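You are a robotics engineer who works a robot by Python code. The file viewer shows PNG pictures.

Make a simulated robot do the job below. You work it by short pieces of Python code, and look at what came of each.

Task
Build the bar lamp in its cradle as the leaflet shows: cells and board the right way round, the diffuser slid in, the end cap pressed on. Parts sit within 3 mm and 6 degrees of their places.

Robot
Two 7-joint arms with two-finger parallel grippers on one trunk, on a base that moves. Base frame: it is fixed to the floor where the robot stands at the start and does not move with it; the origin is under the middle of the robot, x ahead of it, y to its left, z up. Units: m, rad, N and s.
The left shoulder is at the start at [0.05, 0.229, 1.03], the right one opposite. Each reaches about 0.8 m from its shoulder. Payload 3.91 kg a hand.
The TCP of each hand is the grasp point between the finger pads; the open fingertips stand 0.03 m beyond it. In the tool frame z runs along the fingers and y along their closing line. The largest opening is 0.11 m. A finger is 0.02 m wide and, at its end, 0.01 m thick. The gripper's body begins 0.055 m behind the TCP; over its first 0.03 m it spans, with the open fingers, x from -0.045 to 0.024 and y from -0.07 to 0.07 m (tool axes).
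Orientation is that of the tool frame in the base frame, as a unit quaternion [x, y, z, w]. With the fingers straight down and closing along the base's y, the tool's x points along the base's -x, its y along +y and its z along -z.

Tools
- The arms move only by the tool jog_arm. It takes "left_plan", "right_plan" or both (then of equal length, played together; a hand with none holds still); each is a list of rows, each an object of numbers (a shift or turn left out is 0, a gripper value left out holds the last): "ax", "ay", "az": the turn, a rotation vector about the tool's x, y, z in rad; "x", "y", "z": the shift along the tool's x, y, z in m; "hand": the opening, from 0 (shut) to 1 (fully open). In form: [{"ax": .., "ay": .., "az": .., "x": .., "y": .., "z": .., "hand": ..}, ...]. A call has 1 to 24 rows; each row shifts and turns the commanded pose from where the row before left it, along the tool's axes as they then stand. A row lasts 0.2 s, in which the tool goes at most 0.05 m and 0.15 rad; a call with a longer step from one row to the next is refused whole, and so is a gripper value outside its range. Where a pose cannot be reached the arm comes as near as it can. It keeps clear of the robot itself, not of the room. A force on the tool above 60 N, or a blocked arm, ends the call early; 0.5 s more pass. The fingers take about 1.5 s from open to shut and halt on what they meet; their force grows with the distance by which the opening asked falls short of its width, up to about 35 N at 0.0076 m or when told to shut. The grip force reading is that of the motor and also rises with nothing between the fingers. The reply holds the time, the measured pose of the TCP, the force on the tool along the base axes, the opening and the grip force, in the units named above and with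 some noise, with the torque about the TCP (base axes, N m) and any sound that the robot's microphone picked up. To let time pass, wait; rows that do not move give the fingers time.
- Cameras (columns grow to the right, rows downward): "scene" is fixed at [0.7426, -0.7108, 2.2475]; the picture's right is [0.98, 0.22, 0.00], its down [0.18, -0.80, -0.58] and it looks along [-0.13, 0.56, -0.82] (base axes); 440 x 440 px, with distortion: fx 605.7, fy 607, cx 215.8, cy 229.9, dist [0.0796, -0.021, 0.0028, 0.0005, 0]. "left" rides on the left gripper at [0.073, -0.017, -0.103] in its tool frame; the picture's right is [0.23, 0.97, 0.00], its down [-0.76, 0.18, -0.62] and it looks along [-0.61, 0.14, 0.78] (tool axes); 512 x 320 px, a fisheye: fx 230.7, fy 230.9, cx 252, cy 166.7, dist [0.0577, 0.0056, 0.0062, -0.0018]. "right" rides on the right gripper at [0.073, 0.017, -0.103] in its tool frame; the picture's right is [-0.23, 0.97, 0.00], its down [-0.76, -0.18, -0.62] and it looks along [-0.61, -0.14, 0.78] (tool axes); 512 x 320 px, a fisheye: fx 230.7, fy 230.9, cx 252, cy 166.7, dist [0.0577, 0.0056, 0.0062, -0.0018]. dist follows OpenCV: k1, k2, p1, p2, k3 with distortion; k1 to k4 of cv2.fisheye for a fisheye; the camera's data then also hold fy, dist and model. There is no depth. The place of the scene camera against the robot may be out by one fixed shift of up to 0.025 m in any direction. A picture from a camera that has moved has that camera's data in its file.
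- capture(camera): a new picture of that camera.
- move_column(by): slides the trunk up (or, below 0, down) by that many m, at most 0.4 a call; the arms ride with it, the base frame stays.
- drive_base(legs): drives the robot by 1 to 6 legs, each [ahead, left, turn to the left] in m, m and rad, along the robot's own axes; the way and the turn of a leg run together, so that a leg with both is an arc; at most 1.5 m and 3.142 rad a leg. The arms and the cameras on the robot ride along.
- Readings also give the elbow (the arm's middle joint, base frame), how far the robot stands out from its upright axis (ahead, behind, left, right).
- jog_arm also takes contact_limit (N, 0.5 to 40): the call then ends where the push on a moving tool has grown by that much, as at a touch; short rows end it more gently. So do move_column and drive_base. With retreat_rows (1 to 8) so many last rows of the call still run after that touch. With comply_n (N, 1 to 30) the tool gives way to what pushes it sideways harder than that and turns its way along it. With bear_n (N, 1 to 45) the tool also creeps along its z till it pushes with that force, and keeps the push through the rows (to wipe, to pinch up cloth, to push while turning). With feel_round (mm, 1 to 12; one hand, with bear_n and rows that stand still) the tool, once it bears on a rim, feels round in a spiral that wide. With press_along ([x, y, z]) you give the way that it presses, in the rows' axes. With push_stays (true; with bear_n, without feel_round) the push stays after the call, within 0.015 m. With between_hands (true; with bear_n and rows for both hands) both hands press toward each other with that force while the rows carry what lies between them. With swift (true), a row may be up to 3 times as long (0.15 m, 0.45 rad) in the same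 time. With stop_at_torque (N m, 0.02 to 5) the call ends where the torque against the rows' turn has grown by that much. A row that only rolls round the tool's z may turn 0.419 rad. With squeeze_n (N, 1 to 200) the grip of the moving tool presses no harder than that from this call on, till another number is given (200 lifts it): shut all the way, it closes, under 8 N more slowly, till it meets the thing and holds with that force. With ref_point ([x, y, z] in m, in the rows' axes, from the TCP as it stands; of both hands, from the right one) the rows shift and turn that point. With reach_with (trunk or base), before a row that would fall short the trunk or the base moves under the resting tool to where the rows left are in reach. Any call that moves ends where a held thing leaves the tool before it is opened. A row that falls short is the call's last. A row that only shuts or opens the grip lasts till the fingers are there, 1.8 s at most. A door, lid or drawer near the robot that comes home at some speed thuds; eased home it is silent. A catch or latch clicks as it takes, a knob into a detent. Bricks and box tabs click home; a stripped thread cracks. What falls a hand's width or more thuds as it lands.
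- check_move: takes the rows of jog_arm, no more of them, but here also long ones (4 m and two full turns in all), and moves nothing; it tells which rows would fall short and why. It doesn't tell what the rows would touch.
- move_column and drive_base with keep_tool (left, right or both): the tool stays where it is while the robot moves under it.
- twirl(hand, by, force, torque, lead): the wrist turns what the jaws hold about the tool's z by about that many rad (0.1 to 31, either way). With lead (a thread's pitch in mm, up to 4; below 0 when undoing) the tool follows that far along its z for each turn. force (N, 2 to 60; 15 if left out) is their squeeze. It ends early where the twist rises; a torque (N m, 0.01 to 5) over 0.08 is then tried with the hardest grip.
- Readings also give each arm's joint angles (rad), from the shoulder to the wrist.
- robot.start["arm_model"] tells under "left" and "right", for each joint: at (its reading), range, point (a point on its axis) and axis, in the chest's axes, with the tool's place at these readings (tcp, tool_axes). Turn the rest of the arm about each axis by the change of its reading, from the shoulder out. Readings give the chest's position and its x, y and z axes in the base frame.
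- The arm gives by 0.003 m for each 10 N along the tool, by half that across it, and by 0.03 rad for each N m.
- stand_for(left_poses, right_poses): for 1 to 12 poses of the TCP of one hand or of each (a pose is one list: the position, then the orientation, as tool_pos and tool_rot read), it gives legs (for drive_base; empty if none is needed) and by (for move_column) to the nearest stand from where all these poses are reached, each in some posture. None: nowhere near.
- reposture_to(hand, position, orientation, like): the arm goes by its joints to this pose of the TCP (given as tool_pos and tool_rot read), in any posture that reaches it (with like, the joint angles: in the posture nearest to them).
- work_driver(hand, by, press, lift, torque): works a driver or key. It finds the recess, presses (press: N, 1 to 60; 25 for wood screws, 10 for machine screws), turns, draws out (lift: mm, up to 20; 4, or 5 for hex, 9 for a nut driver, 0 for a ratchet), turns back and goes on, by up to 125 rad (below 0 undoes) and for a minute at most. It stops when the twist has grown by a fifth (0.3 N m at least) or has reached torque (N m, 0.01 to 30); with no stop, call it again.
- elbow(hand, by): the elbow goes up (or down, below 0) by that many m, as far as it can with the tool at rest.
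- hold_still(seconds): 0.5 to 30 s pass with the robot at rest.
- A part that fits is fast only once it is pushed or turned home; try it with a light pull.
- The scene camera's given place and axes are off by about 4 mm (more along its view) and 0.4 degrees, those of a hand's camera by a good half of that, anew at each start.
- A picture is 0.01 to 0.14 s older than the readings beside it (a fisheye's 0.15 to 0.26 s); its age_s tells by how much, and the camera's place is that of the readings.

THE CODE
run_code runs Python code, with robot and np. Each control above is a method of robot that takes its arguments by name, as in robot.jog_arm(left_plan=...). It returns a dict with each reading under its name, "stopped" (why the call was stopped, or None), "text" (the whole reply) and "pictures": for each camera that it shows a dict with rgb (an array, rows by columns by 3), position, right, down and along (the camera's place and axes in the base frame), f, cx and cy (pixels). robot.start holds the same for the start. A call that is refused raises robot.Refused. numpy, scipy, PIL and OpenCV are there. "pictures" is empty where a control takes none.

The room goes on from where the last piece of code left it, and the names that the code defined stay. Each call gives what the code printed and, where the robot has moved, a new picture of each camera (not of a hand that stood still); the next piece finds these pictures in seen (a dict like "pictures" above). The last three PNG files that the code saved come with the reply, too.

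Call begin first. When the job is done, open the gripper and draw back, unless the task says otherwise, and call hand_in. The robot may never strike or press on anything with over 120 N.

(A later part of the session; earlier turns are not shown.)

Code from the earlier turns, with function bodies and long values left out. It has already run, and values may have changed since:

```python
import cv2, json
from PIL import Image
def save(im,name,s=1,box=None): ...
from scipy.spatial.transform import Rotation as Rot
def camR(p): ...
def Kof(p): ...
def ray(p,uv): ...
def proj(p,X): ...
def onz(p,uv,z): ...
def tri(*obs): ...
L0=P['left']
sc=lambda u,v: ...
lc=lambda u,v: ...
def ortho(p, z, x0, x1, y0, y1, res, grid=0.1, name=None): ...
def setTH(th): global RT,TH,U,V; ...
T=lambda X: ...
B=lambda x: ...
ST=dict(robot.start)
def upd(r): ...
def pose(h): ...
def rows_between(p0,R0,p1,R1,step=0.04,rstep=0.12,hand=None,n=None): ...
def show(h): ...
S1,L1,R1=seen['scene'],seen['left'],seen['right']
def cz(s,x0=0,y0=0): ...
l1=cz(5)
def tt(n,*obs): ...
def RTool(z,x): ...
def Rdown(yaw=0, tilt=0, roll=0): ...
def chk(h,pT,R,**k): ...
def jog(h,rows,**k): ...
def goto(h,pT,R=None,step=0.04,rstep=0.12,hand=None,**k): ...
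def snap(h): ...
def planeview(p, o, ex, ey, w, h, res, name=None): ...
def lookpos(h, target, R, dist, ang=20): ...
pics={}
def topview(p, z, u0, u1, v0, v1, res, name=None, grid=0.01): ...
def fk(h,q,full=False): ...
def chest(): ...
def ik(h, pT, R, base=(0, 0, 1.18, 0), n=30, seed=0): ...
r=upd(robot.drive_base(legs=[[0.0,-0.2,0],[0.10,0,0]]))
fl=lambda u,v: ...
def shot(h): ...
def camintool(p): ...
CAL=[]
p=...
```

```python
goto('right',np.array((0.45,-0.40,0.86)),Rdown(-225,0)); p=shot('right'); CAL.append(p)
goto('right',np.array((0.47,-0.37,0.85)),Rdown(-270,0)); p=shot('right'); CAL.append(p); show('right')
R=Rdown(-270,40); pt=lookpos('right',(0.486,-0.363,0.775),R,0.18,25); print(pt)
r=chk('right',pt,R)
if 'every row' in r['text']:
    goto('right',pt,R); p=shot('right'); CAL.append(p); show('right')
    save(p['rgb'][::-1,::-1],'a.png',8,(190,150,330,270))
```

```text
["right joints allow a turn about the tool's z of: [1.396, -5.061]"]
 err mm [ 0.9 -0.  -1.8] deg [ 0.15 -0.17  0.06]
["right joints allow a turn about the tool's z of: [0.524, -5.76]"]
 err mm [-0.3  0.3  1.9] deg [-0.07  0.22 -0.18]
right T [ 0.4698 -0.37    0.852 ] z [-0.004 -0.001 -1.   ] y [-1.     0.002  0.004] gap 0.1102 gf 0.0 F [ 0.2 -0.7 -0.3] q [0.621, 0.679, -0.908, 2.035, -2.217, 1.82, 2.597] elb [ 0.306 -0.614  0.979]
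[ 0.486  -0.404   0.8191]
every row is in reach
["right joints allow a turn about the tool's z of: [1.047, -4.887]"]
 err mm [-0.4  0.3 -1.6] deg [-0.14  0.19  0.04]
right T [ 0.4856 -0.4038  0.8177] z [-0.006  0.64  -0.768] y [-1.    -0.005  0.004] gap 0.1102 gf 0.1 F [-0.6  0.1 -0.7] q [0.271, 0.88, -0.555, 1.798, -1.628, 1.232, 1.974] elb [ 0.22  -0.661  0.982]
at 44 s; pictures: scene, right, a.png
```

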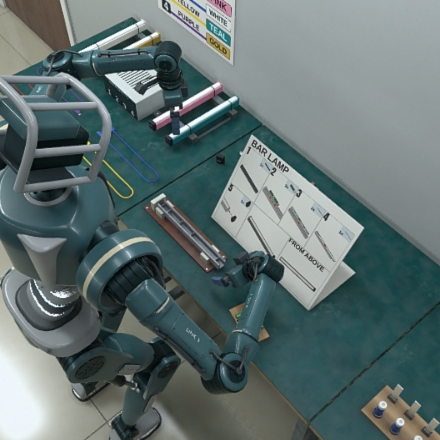

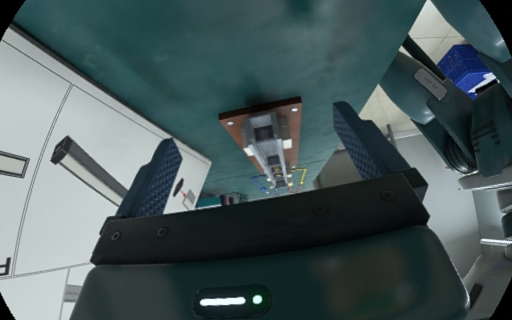

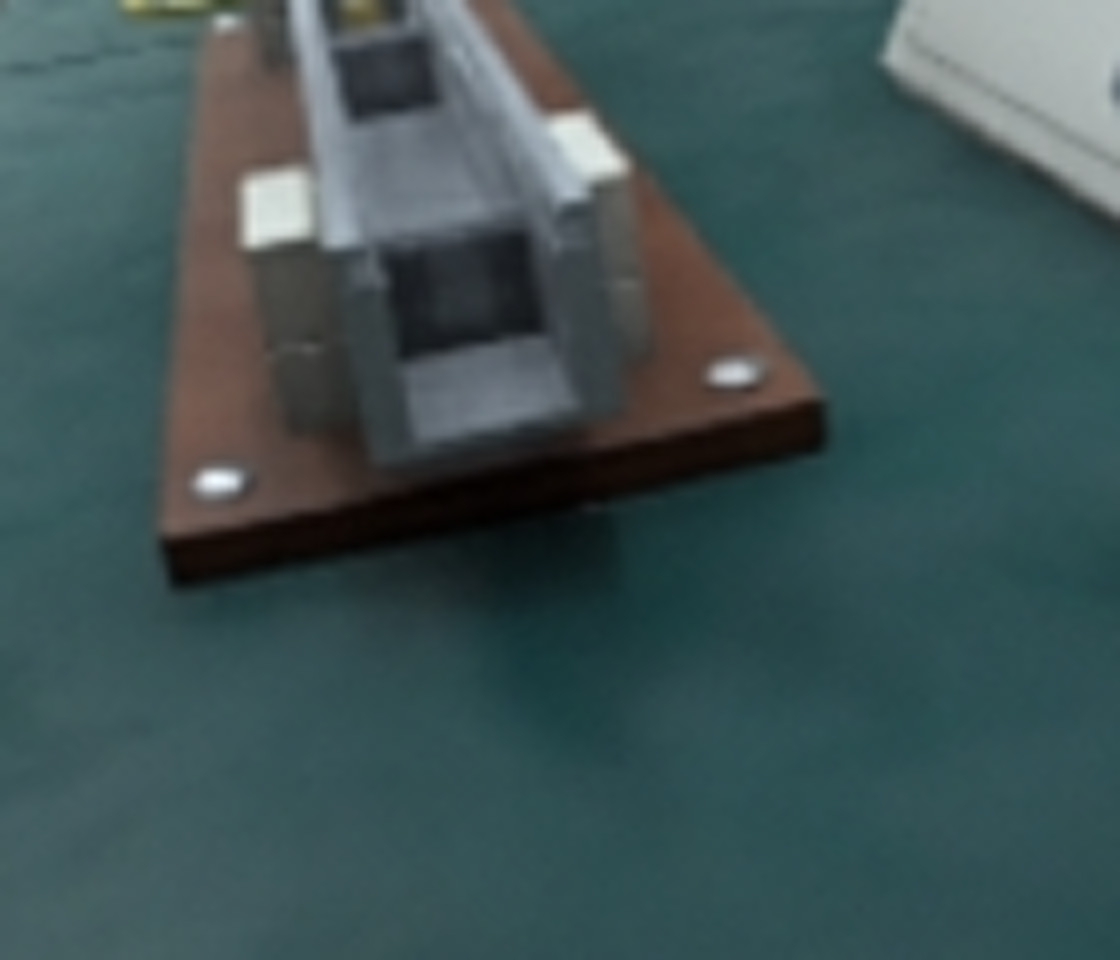

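```python
def endview(p,v,u0,u1,z0,z1,res,name=None,grid=0.005):
    # seen from -v: right=+u, up=+z
    im=planeview(p,((u0+u1)/2,v,(z0+z1)/2),(1,0,0),(0,0,-1),u1-u0,z1-z0,res)
    for g in np.arange(np.ceil(z0/grid)*grid,z1,grid):
        r=int(round((z1-g)/res)); cv2.line(im,(0,r),(8,r),(255,255,0),1); cv2.putText(im,'%.0f'%(g*1000),(10,r+4),0,0.35,(255,255,0),1)
    for g in np.arange(np.ceil(u0/grid)*grid,u1,grid):
        c=int(round((g-u0)/res)); cv2.line(im,(c,0),(c,8),(255,255,0),1); cv2.putText(im,'%.0f'%(g*1000),(c-10,20),0,0.35,(255,255,0),1)
    if name: Image.fromarray(im).save(name)
    return im
ims=[topview(p,0.785,0.44,0.53,-0.375,-0.275,0.0002) for p in [pics['h3']]+CAL[:5]]
Image.fromarray(np.vstack([np.hstack(ims[:3]),np.hstack(ims[3:])])).save('a.png')
im=endview(CAL[-1],-0.361,0.455,0.515,0.745,0.80,0.00007)
Image.fromarray(np.clip((im/255.)**0.7*300,0,255).astype(np.uint8)).save('b.png')
for p in CAL: print(T(p['position']),*camintool(p))
```

```text
[ 0.502  -0.2878  0.9624] [  73.7844   16.7552 -101.6926] [-27.484  -34.4302  98.8115]
[ 0.503  -0.2358  0.9417] [  73.2556   17.5259 -101.2879] [-27.4032 -34.5294  98.6762]
[ 0.5481 -0.2899  0.9419] [  71.9715   17.4936 -102.0939] [-27.4417 -34.5448  98.6689]
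[ 0.5223 -0.3482  0.9421] [  73.3786   17.3128 -101.435 ] [-27.3206 -34.4857  98.8024]
[ 0.493  -0.4643  0.961 ] [  75.1902   15.6957 -102.3894] [-27.5076 -34.4962  98.6506]
[ 0.4552 -0.4429  0.9529] [  73.0661   14.8501 -100.7519] [-27.4386 -34.5034  98.7047]
[ 0.4698 -0.5254  0.849 ] [  73.3319   16.5872 -101.802 ] [-27.3888 -34.5601  98.8975]
at 44 s; pictures: a.png, b.png
```

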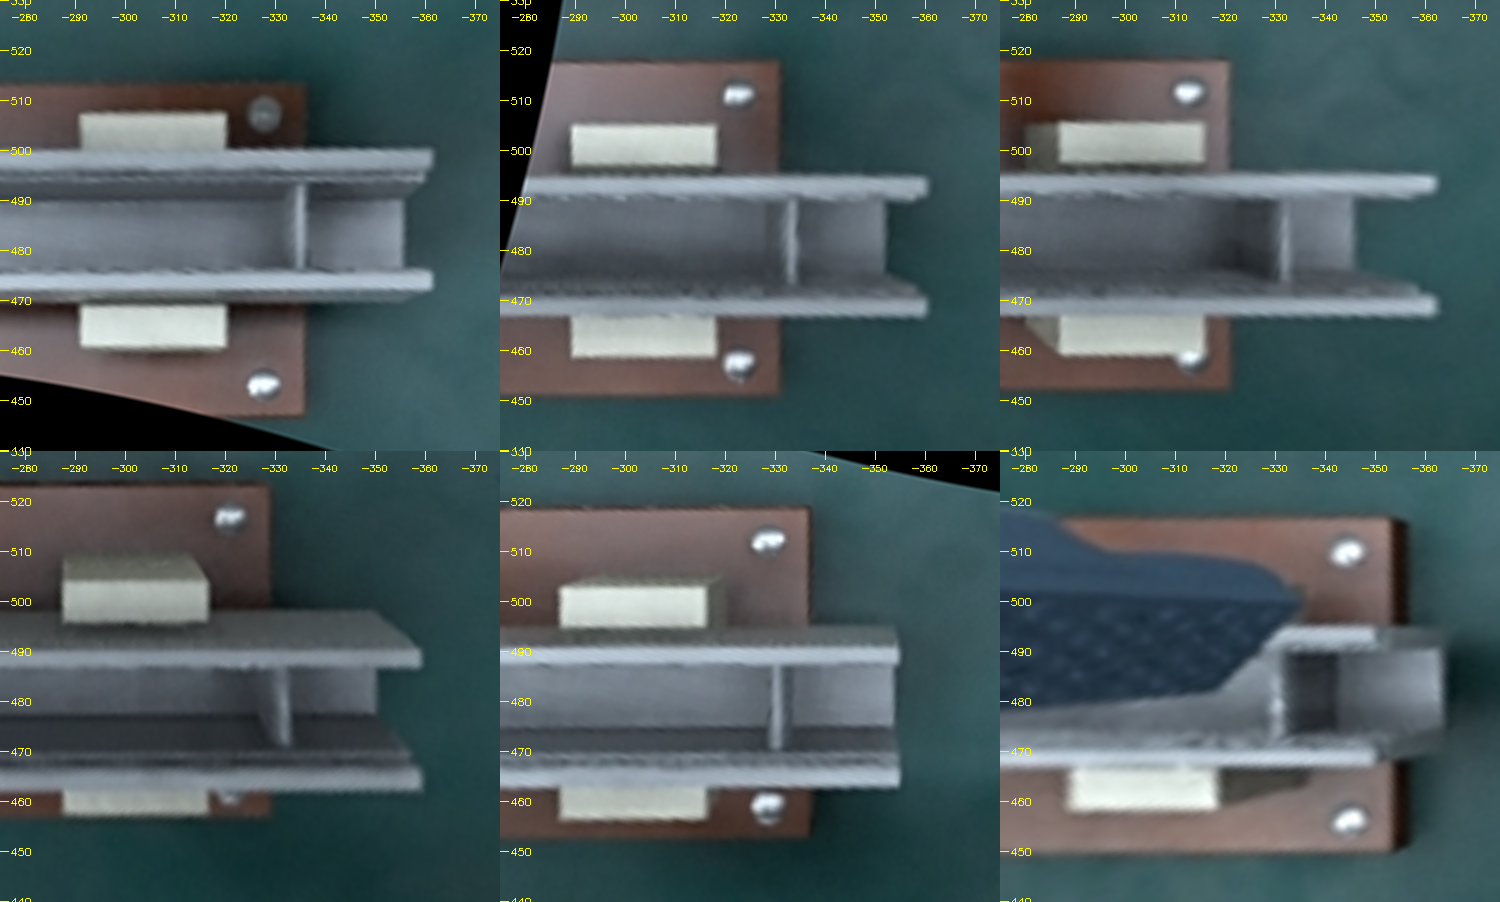

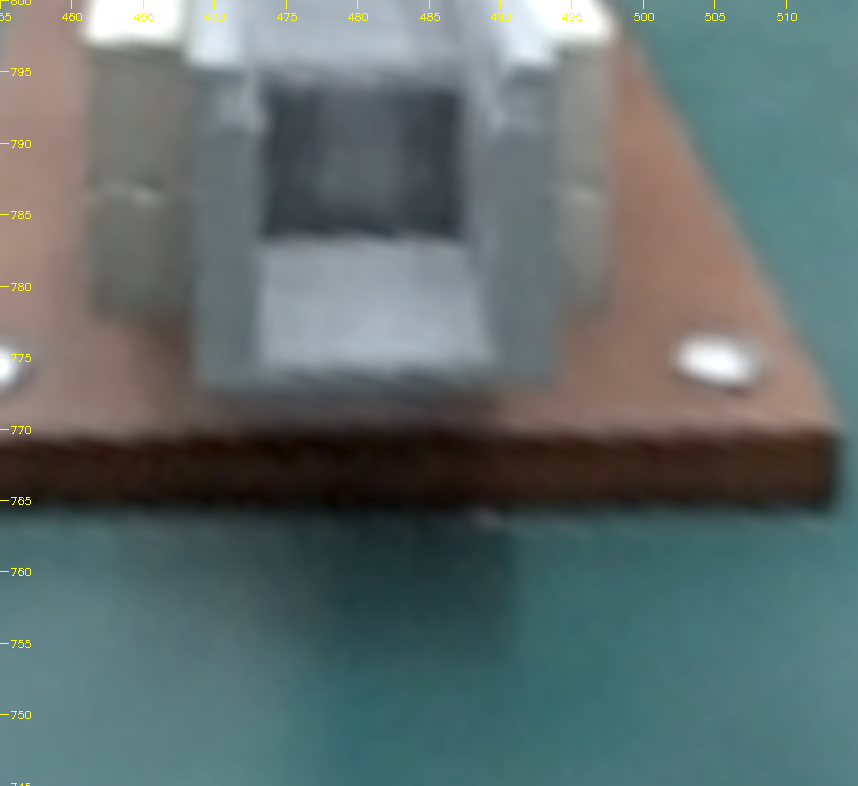

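```python
from scipy.optimize import least_squares
def tp(p,ox,oy): return lambda c,r: proj(p,B((0.53-(r-oy)*0.0002,-0.275-(c-ox)*0.0002,0.785)))
obs=[]
def add(i,f,d):
    for k,xy in d.items(): obs.append((i,k,f(*xy)))
K8=['fb1','fb2','nb1','nb2','fl','nl','bf','bn']
add(0,tp(CAL[0],500,0),dict(zip(K8,[(571,125),(717,124),(571,357),(717,357),(928,177),(927,317),(780,61),(780,396)])))
add(1,tp(CAL[1],1000,0),dict(zip(K8,[(1059,123),(1204,123),(1059,354),(1204,354),(1438,176),(1438,316),(1231,61),(1231,389)])))
add(2,tp(CAL[2],0,450),dict(zip(K8,[(63,580),(208,580),(63,815),(208,815),(422,650),(422,791),(271,486),(271,815)])))
add(3,tp(CAL[3],500,450),dict(zip(K8,[(560,587),(706,587),(560,819),(706,819),(899,646),(899,786),(811,507),(811,838)])))
add(4,tp(CAL[4],1000,450),dict(zip(K8[2:],[(1068,810),(1217,810),(1375,627),(1375,767),(1394,517),(1394,852)])))
add(6,lambda c,r: proj(CAL[6],B((0.455+c*0.00007,-0.361,0.80-r*0.00007))),dict(nl=(188,68),fl=(557,68),bf=(842,432),nb2=(87,45)))
def corr(p,d,mode='cam'):
    # d: shift (tool axes) and turn (tool axes) of the camera on its mount
    q=dict(p); Rt=p['tR']
    if mode=='cam': pos=np.array(p['position']); Rc=Rot.from_matrix(camR(p))
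    else: pos=p['tp']+Rt.apply(CT[0]); Rc=Rt*CT[1]
    q['position']=pos+Rt.apply(d[:3]); M=(Rot.from_rotvec(Rt.apply(d[3:6]))*Rc).as_matrix()
    q['right'],q['down'],q['along']=M.T
    return q
CT=(np.mean([camintool(p)[0] for p in CAL],0)/1000,Rot.from_rotvec(np.radians(np.mean([camintool(p)[1] for p in CAL],0)))); print(CT[0])
X0=np.array([T(tri(*[(CAL[i],uv) for i,k,uv in obs if k==kk])[0]) for kk in K8])
for mode in('cam','tool'):
    def f(x):
        cs=[corr(p,x[:6],mode) for p in CAL]; X=x[6:].reshape(-1,3)
        return np.r_[np.concatenate([proj(cs[i],B(X[K8.index(k)]))-uv for i,k,uv in obs])/0.7,x[:3]/0.002,x[3:6]/0.005]
    s=least_squares(f,np.r_[np.zeros(6),X0.ravel()],x_scale=1e-3)
    print(mode,s.cost,np.sqrt(np.mean((s.fun[:-6]*0.7)**2)),s.x[:3]*1000,np.degrees(s.x[3:6])); print((s.x[6:].reshape(-1,3)*1000).round(1))
    res=(s.fun[:-6]*0.7).reshape(-1,2)
    print([res[[o[0]==i for o in obs]].mean(0).round(2) for i in (0,1,2,3,4,6)])
```

```text
[ 0.0734  0.0166 -0.1016]
cam 24.425895932928444 0.4938979980667663 [ 4.2706  0.0365 -1.3986] [-0.0523 -0.178  -0.3585]
[[ 505.5 -285.2  780.9]
 [ 505.7 -315.3  780.9]
 [ 457.6 -285.5  781.2]
 [ 457.5 -315.7  780.5]
 [ 495.4 -355.2  791. ]
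 [ 468.1 -355.3  790.9]
 [ 521.4 -335.2  754.3]
 [ 442.1 -335.7  754.2]]
[array([ 0.03, -0.14]), array([-0.59,  0.34]), array([ 0.4 , -0.64]), array([ 0.06, -0.17]), array([0.59, 0.82]), array([-0.57,  0.1 ])]
tool 33.49793318544497 0.5744811471226775 [ 3.7691  1.2695 -4.7536] [ 0.0165  0.2509 -0.0612]
[[ 506.  -284.4  781.7]
 [ 506.1 -315.   781.4]
 [ 457.2 -284.6  781.4]
 [ 456.9 -315.2  780.6]
 [ 495.2 -355.3  791.6]
 [ 467.5 -355.3  791.5]
 [ 521.8 -335.   754.1]
 [ 441.2 -335.3  753.7]]
[array([-0.25, -0.47]), array([-0.2, -0.6]), array([0.96, 0.83]), array([-0.11, -0.1 ]), array([0.09, 0.4 ]), array([-0.92,  0.03])]
at 44 s; pictures: none, as the robot has not moved
```

```python
DC={'right':np.array([0.0041,0.0005,-0.0025,0,0,np.radians(-0.25)]),'left':np.zeros(6)}
CTs={'right':CT}
def toolcam(p,d=None):
    # camera in the tool frame
    h=p['h']; d=DC[h] if d is None else d
    q=dict(p); q['position']=CTs[h][0]+d[:3]; M=(Rot.from_rotvec(d[3:6])*CTs[h][1]).as_matrix(); q['right'],q['down'],q['along']=M.T
    return q
def grip(h,gap,**k):
    return jog(h,[dict(hand=float(np.clip(gap/0.11,0,1)))],**k)
goto('right',np.array((0.47,-0.45,0.88)),Rdown(-270,0))
goto('right',np.array((0.47,-0.66,0.90)),Rdown(-180,0))
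FG={'right':[]}
ims=[]
for g in (0.11,0.07,0.03,0.0):
    grip('right',g); p=shot('right'); p['gap']=ST['right_finger_gap']; FG['right'].append(p); print(p['gap'])
    q=toolcam(p); im=cv2.resize(p['rgb'][85:185,145:375],None,fx=5,fy=5,interpolation=cv2.INTER_CUBIC)
    im=np.clip((im/255.)**0.6*300,0,255).astype(np.uint8)
    for sy in(-1,1):
        for x in(-0.01,0,0.01):
            uv=(proj(q,(x,sy*p['gap']/2,0.03))-(145,85)+.5)*5-.5
            cv2.circle(im,(int(uv[0]),int(uv[1])),2,(255,0,0),-1)
    ims.append(im)
Image.fromarray(np.vstack(ims[:2])).save('a.png');Image.fromarray(np.vstack(ims[2:])).save('b.png')
```

```text
["right joints allow a turn about the tool's z of: [0.698, -5.585]"]
 err mm [-1.6  0.1  1.1] deg [ 0.22 -0.29 -0.4 ]
["right joints allow a turn about the tool's z of: [2.618, -3.316]"]
 err mm [ 1.9 -0.5 -0.5] deg [0.21 0.15 0.29]
["right joints allow a turn about the tool's z of: [2.618, -3.316]"]
0.1102
["right joints allow a turn about the tool's z of: [2.618, -3.316]"]
0.07
["right joints allow a turn about the tool's z of: [2.618, -3.316]"]
0.0301
["right joints allow a turn about the tool's z of: [2.618, -3.316]"]
0.0001
at 54 s; pictures: scene, right, a.png, b.png
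```

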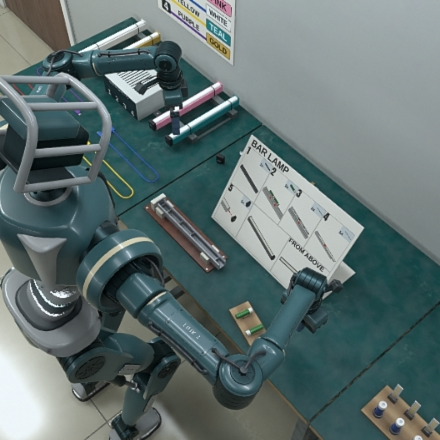

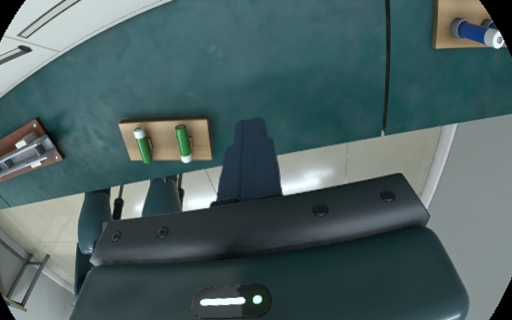

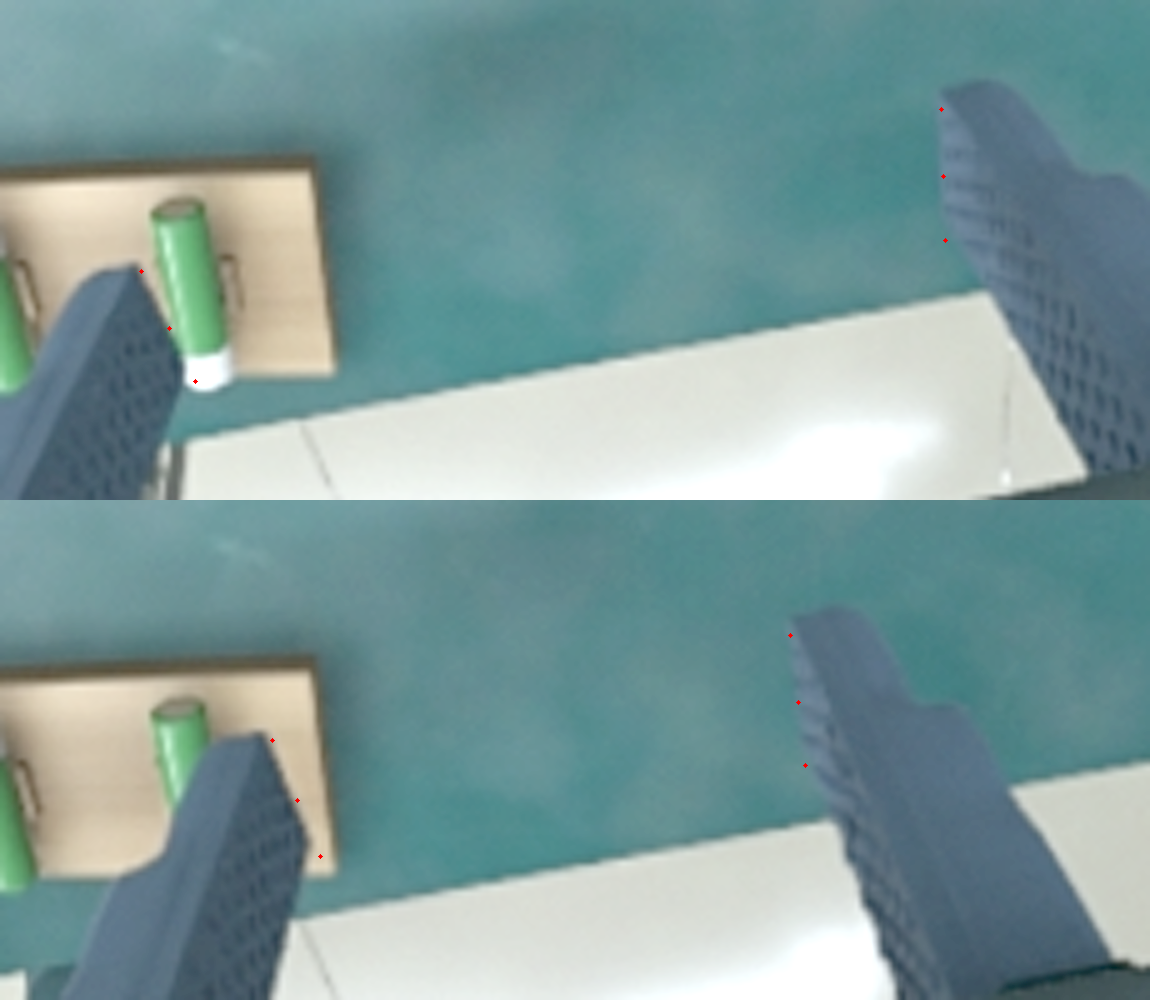

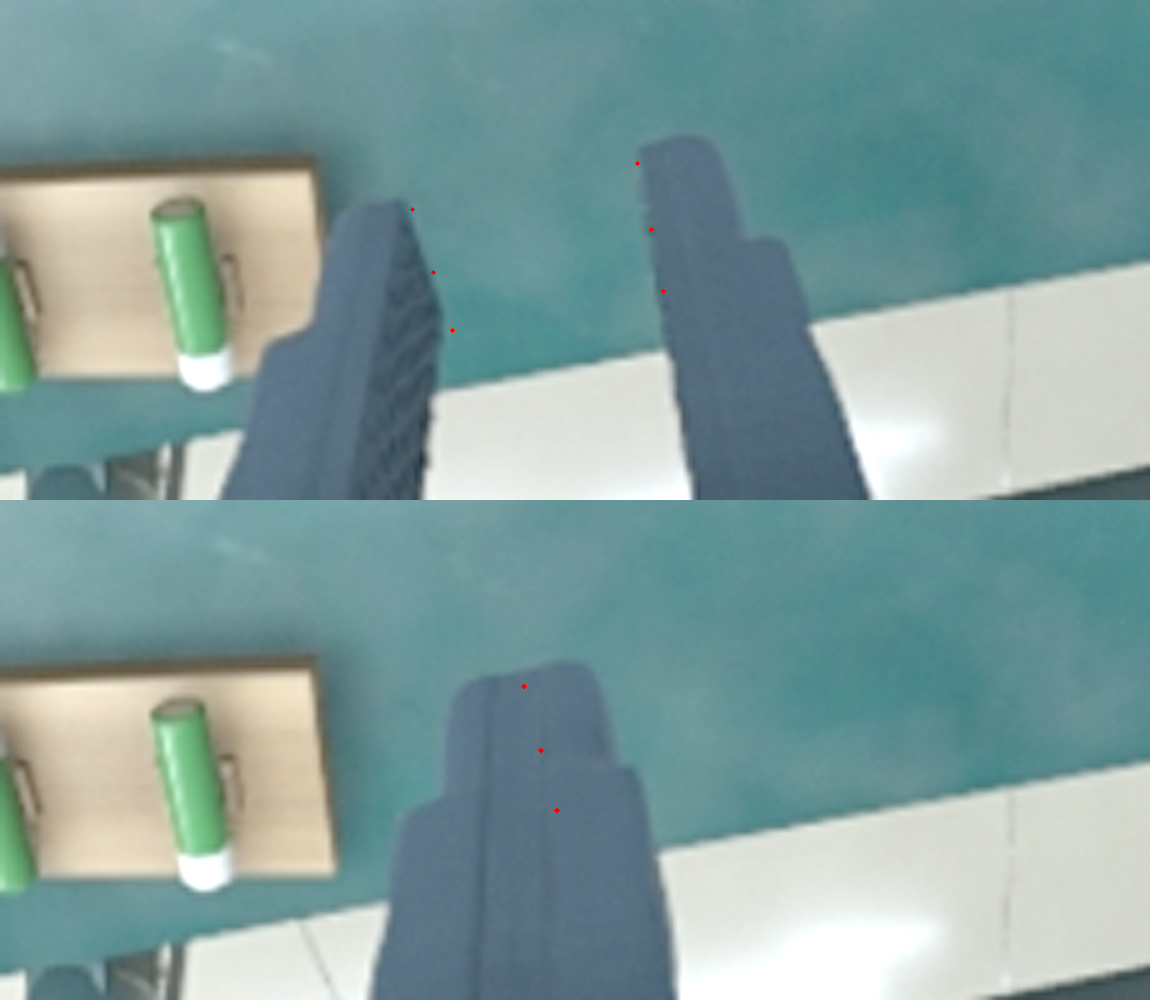

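```python
fc=cz(5,145,85)
FO=[(0.1102,-1,1,(136,263)),(0.1102,-1,-1,(184,365)),(0.1102,1,1,(939,90)),(0.1102,1,-1,(947,222)),(0.07,-1,1,(263,233)),(0.07,-1,-1,(308,337)),(0.07,1,1,(792,118)),(0.0301,-1,1,(402,199)),(0.0301,-1,-1,(442,312)),(0.0301,1,1,(640,149))]
n=len(CAL)
def f(x):
    d=x[:6]; X=x[9:33].reshape(-1,3); e=x[33:].reshape(-1,6)
    cs=[]
    for i,p in enumerate(CAL):
        a=corr(p,d+e[i],'cam'); b=corr(p,d+e[i],'tool'); a['position']=(a['position']+b['position'])/2; cs.append(a)
    q=toolcam(CAL[0],d)
    rf=np.concatenate([proj(q,(sx*(0.01+x[7]),sy*(g/2+x[8]),0.03+x[6]))-fc(*uv) for g,sy,sx,uv in FO])/0.4
    return np.r_[np.concatenate([proj(cs[i],B(X[K8.index(k)]))-uv for i,k,uv in obs])/0.3,rf,x[:3]/0.003,x[3:6]/0.005,x[6]/0.0007,x[7]/0.001,x[8]/0.0004,(e[:,:3]/0.0005).ravel(),(e[:,3:]/0.0015).ravel()]
s=least_squares(f,np.r_[np.zeros(9),X0.ravel(),np.zeros(6*n)],x_scale=1e-3)
print(s.cost,s.x[:3]*1000,np.degrees(s.x[3:6]),s.x[6:9]*1000); print((s.x[9:33].reshape(-1,3)*1000).round(1))
sd=np.sqrt(np.diag(np.linalg.inv(s.jac.T@s.jac))); print(sd[:3]*1000,np.degrees(sd[3:6]),sd[9:12]*1000)
print((s.x[33:].reshape(-1,6)*1000).round(2)); print((s.fun[2*len(obs):2*len(obs)+20]*0.4).round(2))
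DC['right']=s.x[:6].copy()
def wc(p):
    d=DC[p['h']]; global CT; CT=CTs[p['h']]
    a=corr(p,d,'cam'); b=corr(p,d,'tool'); a['position']=(a['position']+b['position'])/2; return a
```

```text
32.33735468727425 [ 1.8365  0.6089 -4.1485] [-0.2116  0.1707  0.0181] [ 0.2557 -0.6017  0.8994]
[[ 505.3 -286.3  783.3]
 [ 505.3 -316.3  783.3]
 [ 457.4 -286.2  783.5]
 [ 457.3 -316.3  783.2]
 [ 494.9 -355.8  794. ]
 [ 467.7 -355.7  793.9]
 [ 520.9 -336.1  757. ]
 [ 441.7 -336.   756.6]]
[0.5574 0.4633 0.8732] [0.1361 0.1816 0.1277] [0.3233 0.3798 0.8022]
[[ 0.6  -0.76 -0.26  1.22  0.56  0.39]
 [-0.03 -0.72  0.07  0.89  0.41  0.32]
 [-0.1   0.32  0.18 -0.99  0.06 -0.18]
 [ 0.63  0.29  0.39 -0.38  1.13  0.93]
 [ 0.11 -0.28 -0.06  0.49 -0.13  0.14]
 [-0.    0.    0.   -0.   -0.   -0.  ]
 [-0.13 -0.43 -0.3   0.04 -0.45  0.41]]
[-0.23 -0.11  0.37  0.35  0.36  0.59 -0.1  -1.04  0.25 -0.47  0.35  0.67
 -0.2   0.28  0.21 -0.09 -0.11  0.22 -0.06 -0.12]
at 54 s; pictures: none, as the robot has not moved
```

```python
_jog=jog
def jog(h,rows,**k):
    r=upd(robot.jog_arm(**{h+'_plan':rows},**k))
    if r['stopped']: print('STOPPED',r['stopped'])
    ex=[l for l in r['text'].split('\n') if not any(l.startswith(s) for s in ('time_s','left_','right_','trunk travel','robot x','stands out','chest',h+' joints allow'))]
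    if ex: print(ex)
    return r
grip('right',0.06)
CV=[]
for pT,R in (((0.405,-0.55,0.83),Rdown(-180,0)),((0.405,-0.48,0.83),Rdown(-180,0)),((0.43,-0.56,0.83),Rdown(-90,0))):
    goto('right',np.array(pT),R); p=shot('right'); CV.append(p)
ims=[topview(wc(p),0.763,0.375,0.465,-0.58,-0.45,0.00016) for p in CV]
for i,im in enumerate(ims): Image.fromarray(im).save('c%d.png'%i)
print([T(wc(p)['position']) for p in CV])
```

```text
err mm [ 0.5 -0.5 -1.1] deg [0.1  0.2  0.03]
 err mm [ 0.1 -0.1  0.7] deg [-0.05  0.15  0.03]
 err mm [-0.6  0.5  0.4] deg [ 0.07 -0.22  0.08]
[array([ 0.4802, -0.5669,  0.9347]), array([ 0.4807, -0.4981,  0.9362]), array([ 0.4467, -0.4853,  0.9361])]
at 62 s; pictures: scene, right, c0.png, c1.png, c2.png
```

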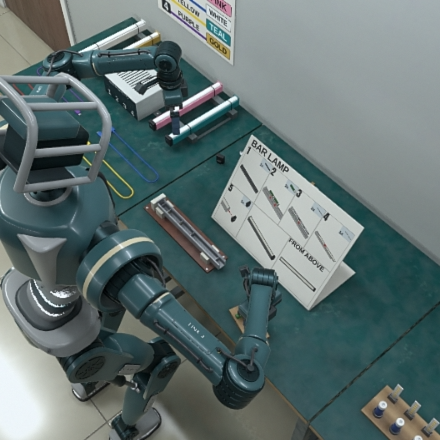

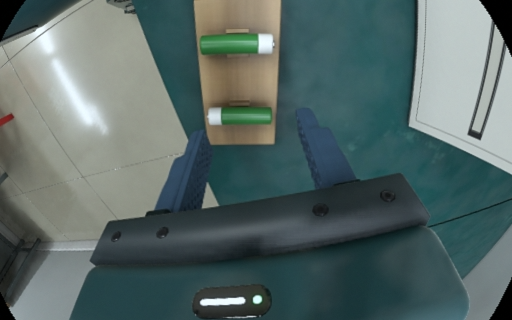

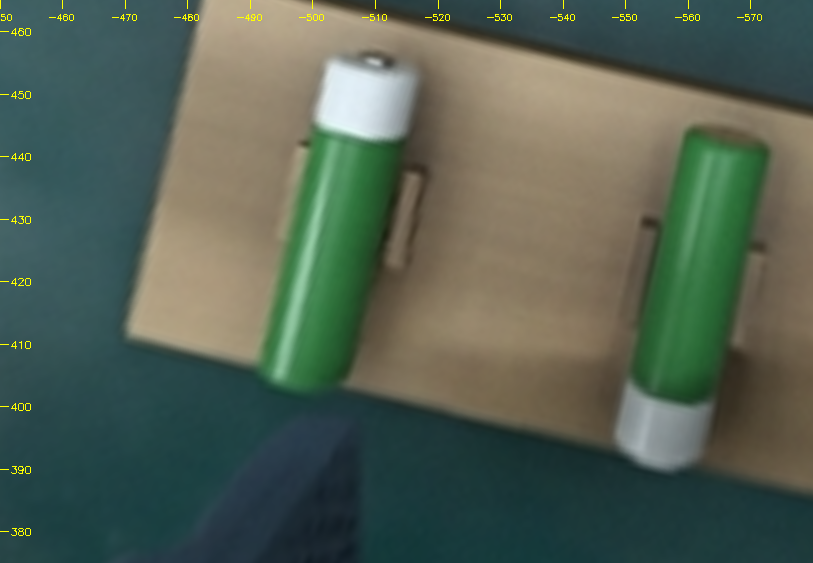

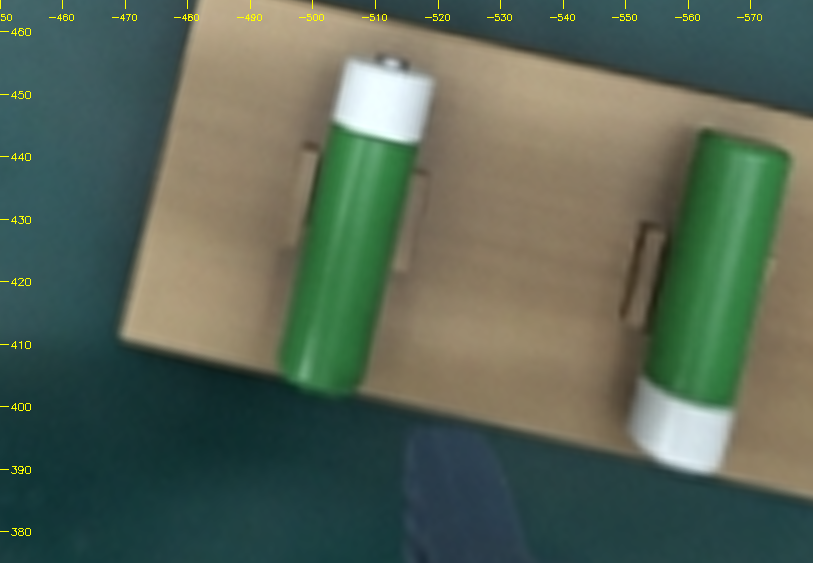

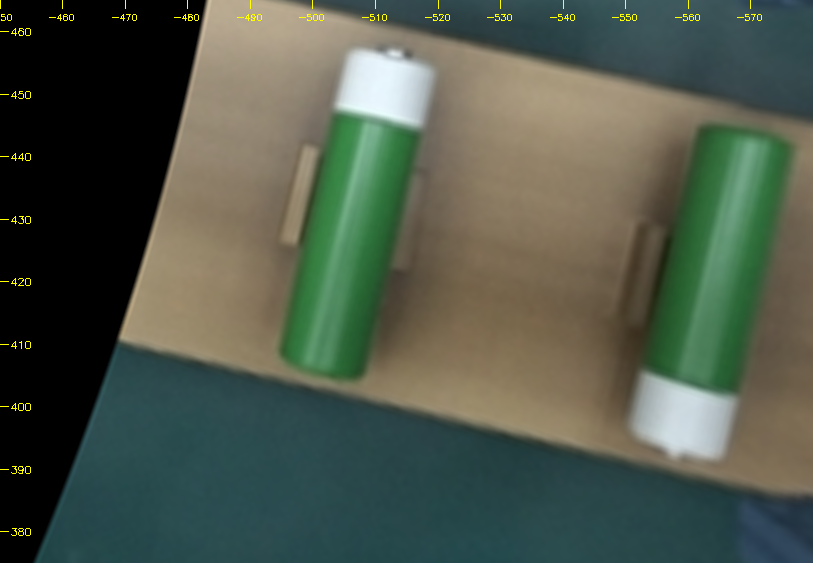

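```python
def F(h): return T(ST[h+'_wrist_force'])
def rel(h,dT,n=None,step=0.02,**k):
    # shift of the commanded pose along table axes
    p0,R0=pose(h); rows=rows_between(p0,R0,p0+B(dT),R0,step,n=n)
    for i in range(0,len(rows),24):
        r=jog(h,rows[i:i+24],**k)
        if r['stopped']: break
    return r
grip('right',0.0)
goto('right',np.array((0.4255,-0.534,0.83)),Rdown(-192,0))
goto('right',np.array((0.4255,-0.534,0.799)),Rdown(-192,0),step=0.01)
r=rel('right',(0,0,-0.012),n=24,contact_limit=2.0); show('right')
r=upd(robot.hold_still(seconds=0.5)); show('right')
p=shot('right'); print(T(wc(p)['position']))
rel('right',(0,0,0.03)); show('right')
```

```text
err mm [ 0.2  0.  -0.8] deg [ 0.25 -0.03 -0.09]
 err mm [-0.2  0.4  0.3] deg [-0.36  0.5   0.13]
STOPPED stopped in row 17 (right hand): the force on the tool changed by as much as was asked; the commanded pose now lies on the row's line, as far along as the tool got
["stopped in row 17 (right hand): the force on the tool changed by as much as was asked; the commanded pose now lies on the row's line, as far along as the tool got"]
right T [ 0.4253 -0.5341  0.7925] z [-0.008 -0.005 -1.   ] y [-0.205 -0.979  0.006] gap 0.0 gf 26.7 F [-0.3 -0.5  0.8] q [0.368, 1.222, -0.887, 2.032, -2.1, 1.312, 0.951] elb [ 0.208 -0.715  1.068]
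right T [ 0.4253 -0.5341  0.7925] z [-0.008 -0.005 -1.   ] y [-0.205 -0.979  0.006] gap 0.0 gf 26.3 F [-0.5 -0.2  0. ] q [0.368, 1.22, -0.887, 2.032, -2.1, 1.314, 0.951] elb [ 0.208 -0.715  1.068]
[ 0.4964 -0.5659  0.8975]
right T [ 0.4242 -0.5337  0.8206] z [-0.008 -0.005 -1.   ] y [-0.205 -0.979  0.006] gap 0.0 gf 26.7 F [ 0.5 -0.3 -1.1] q [0.396, 1.267, -0.853, 2.098, -2.042, 1.363, 0.967] elb [ 0.201 -0.717  1.085]
at 74 s; pictures: scene, right
```

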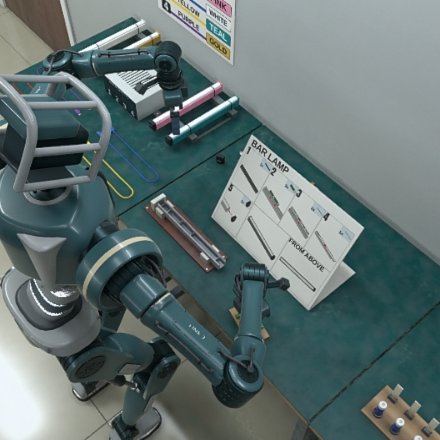

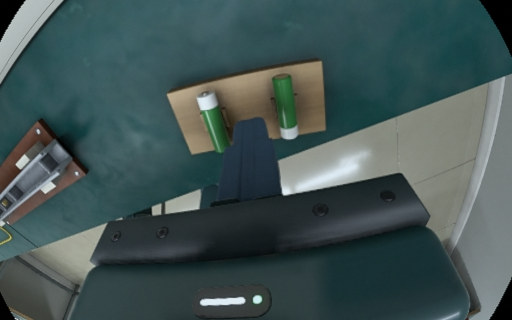

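```python
grip('right',0.032)
def rep(h,tag=''):
    p=shot(h); c,Rc=chest(); t,Rt=fk(h,p['q'])
    Rr=Rdown(-192,0)
    print(tag,(T(p['tp'])*1000).round(1),np.degrees(T((p['tR']*Rr.inv()).as_rotvec())).round(2),'| cam',(T(p['position'])*1000).round(1),np.degrees(T((Rot.from_matrix(camR(p))*CTs[h][1].inv()*Rr.inv()).as_rotvec())).round(2),'| fk',(T(c+Rc@t)*1000).round(1),np.degrees(T((Rot.from_matrix(Rc@Rt)*Rr.inv()).as_rotvec())).round(2),(T(c)*1000).round(1))
    return p
TS=[rep('right')]
for d in ((0,0,0.01),(0,0,-0.01),(0.001,0,0),(0.001,0,0),(-0.002,0,0),(0,0.001,0),(0,0.001,0),(0,-0.002,0),(0,-0.03,0),(0,0.03,0)):
    rel('right',d); TS.append(rep('right',str(d)))
# picture motion of the tray against the first view
def shiftpx(a,b,box):
    g=lambda im:cv2.cvtColor(im,cv2.COLOR_RGB2GRAY).astype(np.float32)
    A,Bq=g(a),g(b); W=np.eye(2,3,dtype=np.float32); m=np.zeros(A.shape,np.uint8); m[box[1]:box[3],box[0]:box[2]]=1
    cc,W=cv2.findTransformECC(A[box[1]:box[3],box[0]:box[2]],Bq[box[1]:box[3],box[0]:box[2]],W,cv2.MOTION_TRANSLATION,(3,100,1e-6),None,3); return W[:,2]
def tv(p): return topview(p,0.762,0.425,0.475,-0.60,-0.47,0.0002,grid=0)
for p in TS:
    q=dict(p); q['rgb']=p['rgb']; a=wc(TS[0]); b=dict(a); b['rgb']=p['rgb']
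    try: print((shiftpx(tv(a),tv(b),(0,0,650,250))*0.2).round(2))
    except Exception as e: print('x')
```

```text
[ 424.3 -533.8  820.6] [-0.26  0.44  0.17] | cam [ 492.4 -565.8  923.5] [-0.36  0.28  0.24] | fk [ 424.9 -534.8  821.3] [-0.22  0.33  0.25] [  99.9 -201.9 1178.4]
(0, 0, 0.01) [ 424.1 -533.9  831.7] [-0.26  0.44  0.17] | cam [ 494.3 -566.5  932.1] [-0.29  0.37  0.23] | fk [ 424.6 -535.   831.1] [-0.26  0.39  0.29] [  99.9 -201.9 1178.4]
(0, 0, -0.01) [ 424.3 -534.2  822.3] [-0.26  0.44  0.17] | cam [ 494.2 -565.2  923.6] [-0.36  0.41  0.17] | fk [ 425.1 -536.1  821. ] [-0.31  0.49  0.24] [  99.9 -201.9 1178.4]
(0.001, 0, 0) [ 425.5 -532.9  822.2] [-0.26  0.44  0.17] | cam [ 495.4 -565.8  923.5] [-0.25  0.4   0.22] | fk [ 426.8 -536.   821. ] [-0.33  0.48  0.16] [  99.9 -201.9 1178.4]
(0.001, 0, 0) [ 428.1 -533.5  821.5] [-0.26  0.44  0.17] | cam [ 496.6 -566.4  923.9] [-0.24  0.28  0.19] | fk [ 428.6 -535.2  821.5] [-0.25  0.36  0.32] [  99.9 -201.9 1178.4]
(-0.002, 0, 0) [ 425.9 -534.7  821.7] [-0.26  0.44  0.17] | cam [ 494.8 -565.7  924.1] [-0.27  0.36  0.34] | fk [ 425.8 -535.4  821.2] [-0.26  0.47  0.26] [  99.9 -201.9 1178.4]
(0, 0.001, 0) [ 423.7 -533.7  822. ] [-0.26  0.44  0.17] | cam [ 494.7 -564.7  924.1] [-0.31  0.38  0.24] | fk [ 425.7 -534.7  821.6] [-0.26  0.35  0.32] [  99.9 -201.9 1178.4]
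(0, 0.001, 0) [ 424.5 -532.3  821.5] [-0.26  0.44  0.17] | cam [ 495.  -563.6  923.1] [-0.33  0.29  0.19] | fk [ 426.5 -533.7  821.3] [-0.28  0.39  0.26] [  99.9 -201.9 1178.4]
(0, -0.002, 0) [ 425.8 -534.6  821.2] [-0.26  0.44  0.17] | cam [ 494.5 -566.   923.8] [-0.32  0.39  0.26] | fk [ 426.9 -534.8  822. ] [-0.22  0.32  0.27] [  99.9 -201.9 1178.4]
(0, -0.03, 0) [ 423.9 -564.2  820.8] [-0.42  0.41  0.17] | cam [ 494.9 -595.8  923.3] [-0.19  0.38  0.16] | fk [ 426.1 -565.8  821.2] [-0.3   0.47  0.23] [  99.9 -201.9 1178.4]
(0, 0.03, 0) [ 426.7 -534.4  821.2] [-0.42  0.41  0.17] | cam [ 496.4 -565.8  923.7] [-0.32  0.4   0.3 ] | fk [ 427.1 -536.   821.7] [-0.36  0.32  0.19] [  99.9 -201.9 1178.4]
[0. 0.]
[ 3.5  -2.13]
[-0.45  0.71]
[-0.29  2.16]
[-0.19  3.6 ]
[-0.12  1.39]
[0.44 0.65]
[1.52 1.55]
[0.09 1.7 ]
[12.31 10.85]
[-0.13  1.91]
at 87 s; pictures: scene, right
```

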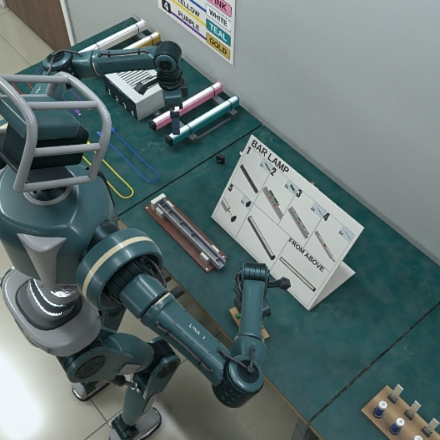

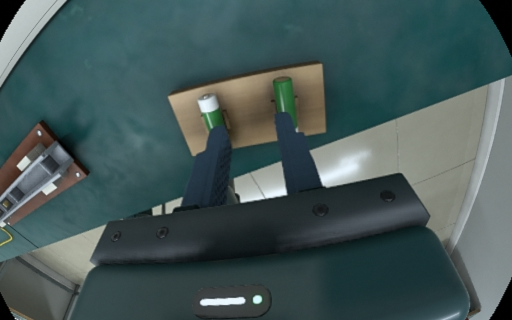

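```python
allp=CAL+FG['right']+CV+TS
old=CTs['right']
newp=np.mean([camintool(p)[0] for p in allp],0)/1000
newR=Rot.concatenate([Rot.from_matrix(p['chest'][1]@fk('right',p['q'])[1]).inv()*Rot.from_matrix(camR(p)) for p in allp]).mean()
newR2=Rot.concatenate([p['tR'].inv()*Rot.from_matrix(camR(p)) for p in allp]).mean()
print(old[0],newp,np.degrees((newR*old[1].inv()).as_rotvec()),np.degrees((newR2*old[1].inv()).as_rotvec()))
def best(p):
    h=p['h']; Rc=Rot.from_matrix(camR(p))*CTs[h][1].inv()
    R=Rot.concatenate([Rc,Rc,p['tR']]).mean()
    pos=0.6*(p['position']-R.apply(CTs[h][0]))+0.4*p['tp']
    return pos,R
def wc(p):
    h=p['h']; pos,R=best(p); q=toolcam(p); q['position']=pos+R.apply(q['position'])
    q['right'],q['down'],q['along']=R.apply(np.array([q['right'],q['down'],q['along']])); return q
def mv(h,pT,R=None,step=0.04,rstep=0.12,p=None,**k):
    if p is None: p=shot(h)
    p0,R0=best(p)
    if R is None: R=R0
    rows=rows_between(p0,R0,B(pT),R,step,rstep)
    for i in range(0,len(rows),24):
        r=jog(h,rows[i:i+24],**k)
        if r['stopped']: break
    return r
def fine(h,pT,R,tol=0.0006,rtol=0.2,n=3,**k):
    pT=np.array(pT); p=shot(h)
    for i in range(n):
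        r=mv(h,pT,R,p=p,**k); p=shot(h); pos,Rm=best(p)
        e=T(pos)-pT; er=np.degrees(T((Rm*R.inv()).as_rotvec()))
        if r['stopped'] or (np.abs(e).max()<tol and np.abs(er).max()<rtol): break
    print('fine',i+1,(e*1000).round(1),er.round(2),'F',F(h).round(1))
    return p
def toolview(p,z,x0,x1,y0,y1,res,name=None,grid=0.005,gam=1):
    # plane at tool z; picture up=+x (camera side), right=+y
    q=toolcam(p); xs=np.arange(x1,x0,-res); ys=np.arange(y0,y1,res); X,Y=np.meshgrid(xs,ys,indexing='ij')
    uv=proj(q,np.stack([X,Y,np.full_like(X,z)],-1)).astype(np.float32)
    im=cv2.remap(np.ascontiguousarray(p['rgb']),uv[...,0],uv[...,1],cv2.INTER_CUBIC)
    if gam!=1: im=np.clip((im/255.)**gam*255,0,255).astype(np.uint8)
    if grid:
        for g in np.arange(np.ceil(x0/grid)*grid,x1,grid):
            r=int(round((x1-g)/res)); cv2.line(im,(0,r),(8,r),(255,255,0),1); cv2.putText(im,'%.0f'%(g*1000),(10,r+4),0,0.35,(255,255,0),1)
        for g in np.arange(np.ceil(y0/grid)*grid,y1,grid):
            c=int(round((g-y0)/res)); cv2.line(im,(c,0),(c,8),(255,255,0),1); cv2.putText(im,'%.0f'%(g*1000),(c-8,20),0,0.35,(255,255,0),1)
        c=int(round(-y0/res)); r=int(round(x1/res))
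        im[::6,c]=(255,0,0)
        if 0<=r<len(im): im[r,::6]=(255,0,0)
    if name: Image.fromarray(im).save(name)
    return im
p=fine('right',(0.4193,-0.5615,0.815),Rdown(-192,0))
toolview(p,T(best(p)[0])[2]-0.769,-0.04,0.04,-0.035,0.035,0.0001,'a.png');
```

```text
[ 0.0734  0.0166 -0.1016] [ 0.0738  0.0173 -0.1019] [-0.021   0.0113  0.0099] [ 0.0126  0.0401 -0.0478]
fine 3 [ 0.1 -0.4  1.5] [-0.25 -0.35  0.16] F [-0.2  1.1 -0.8]
at 90 s; pictures: scene, right, a.png
```

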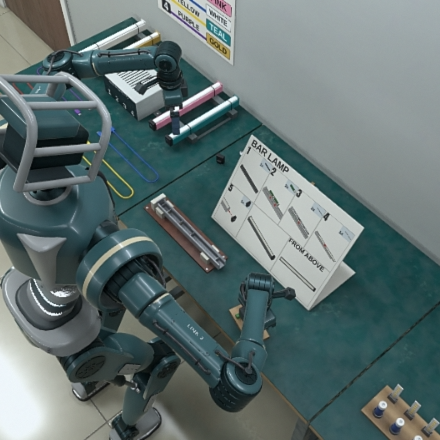

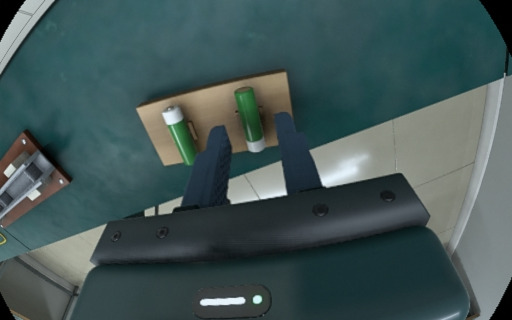

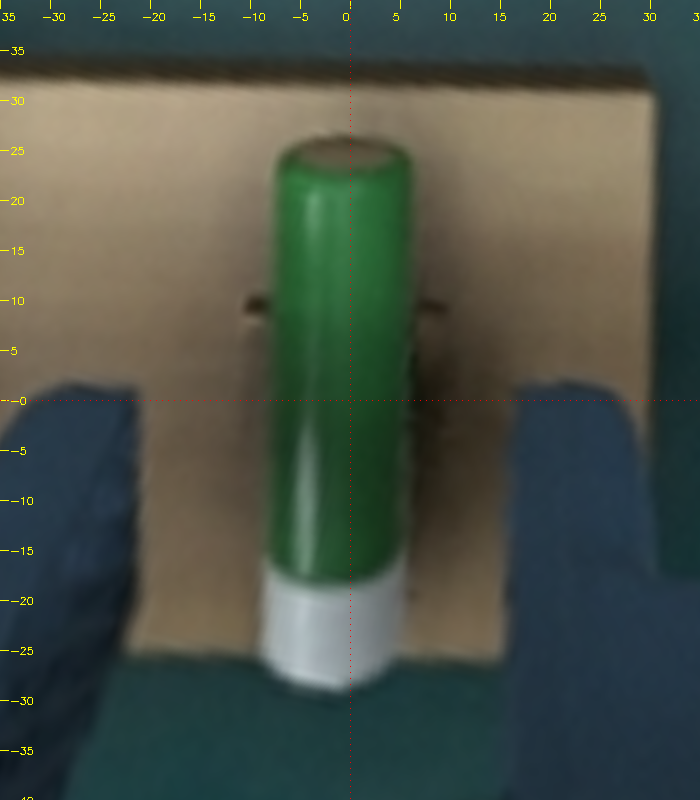

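```python
pos,R=best(p); tgt=T(pos+R.apply([0,-0.0011,0])); 
Rg=Rdown(-193.2,0)
mv('right',np.array((tgt[0],tgt[1],0.803)),Rg,step=0.008,p=p)
p=shot('right'); print(T(best(p)[0]))
mv('right',np.array((tgt[0],tgt[1],0.797)),Rg,step=0.002,p=p,contact_limit=3)
p=shot('right'); print(T(best(p)[0]),T(p['tp']),F('right'))
toolview(p,T(best(p)[0])[2]-0.769,-0.04,0.04,-0.035,0.035,0.0001,'a.png');
```

```text
[ 0.4187 -0.5602  0.8017]
[ 0.4195 -0.5617  0.7974] [ 0.4189 -0.561   0.7967] [ 0.3405  0.3796 -0.5   ]
at 93 s; pictures: scene, right, a.png
```

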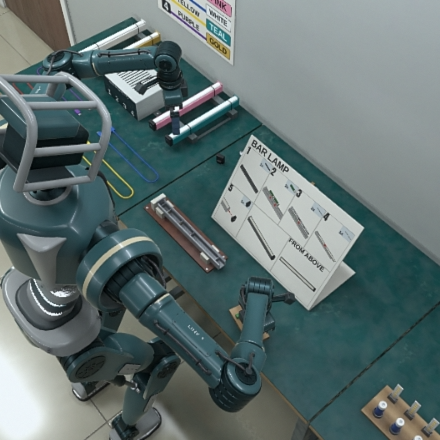

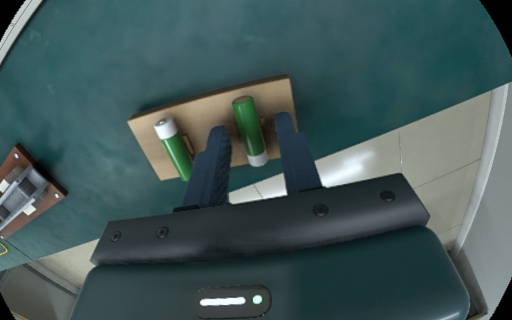

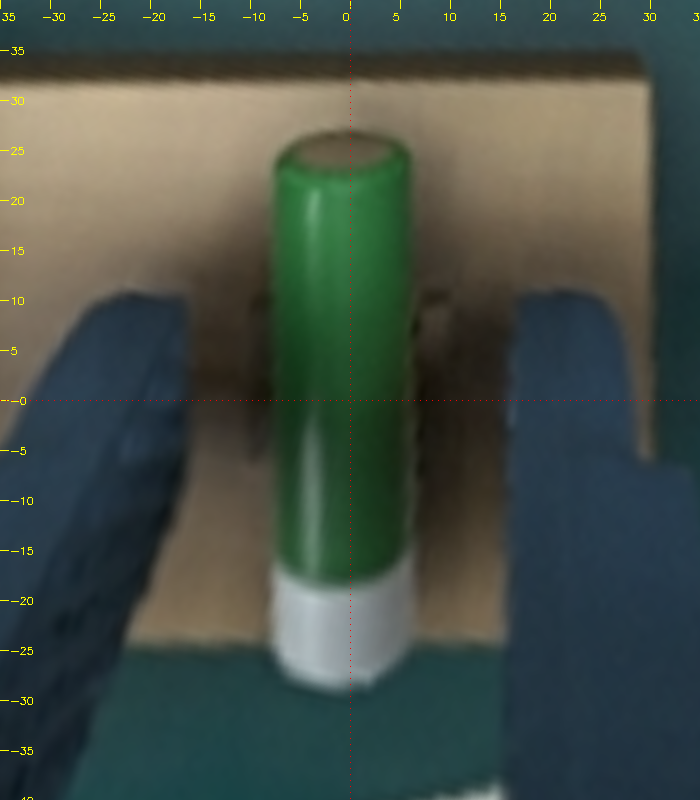

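```python
r=jog('right',[dict(hand=0.0),{},{}],squeeze_n=12); show('right')
p=shot('right'); a=toolview(p,0.028,-0.04,0.04,-0.03,0.03,0.0001)
rel('right',(0,0,0.012),n=3); p=shot('right'); show('right')
b=toolview(p,0.028,-0.04,0.04,-0.03,0.03,0.0001); Image.fromarray(np.hstack([a,b])).save('a.png')
```

```text
right T [ 0.419  -0.561   0.7968] z [ 0.003 -0.002 -1.   ] y [-0.229 -0.974  0.001] gap 0.0131 gf 10.8 F [-0.2 -0.2  0. ] q [0.325, 1.314, -0.857, 2.03, -2.049, 1.237, 0.922] elb [ 0.191 -0.726  1.097]
right T [ 0.4191 -0.5612  0.8091] z [ 0.003 -0.002 -1.   ] y [-0.229 -0.974  0.001] gap 0.0131 gf 10.1 F [ 0.7 -0.5  0.1] q [0.335, 1.335, -0.843, 2.056, -2.025, 1.253, 0.925] elb [ 0.187 -0.727  1.102]
at 97 s; pictures: scene, right, a.png
```

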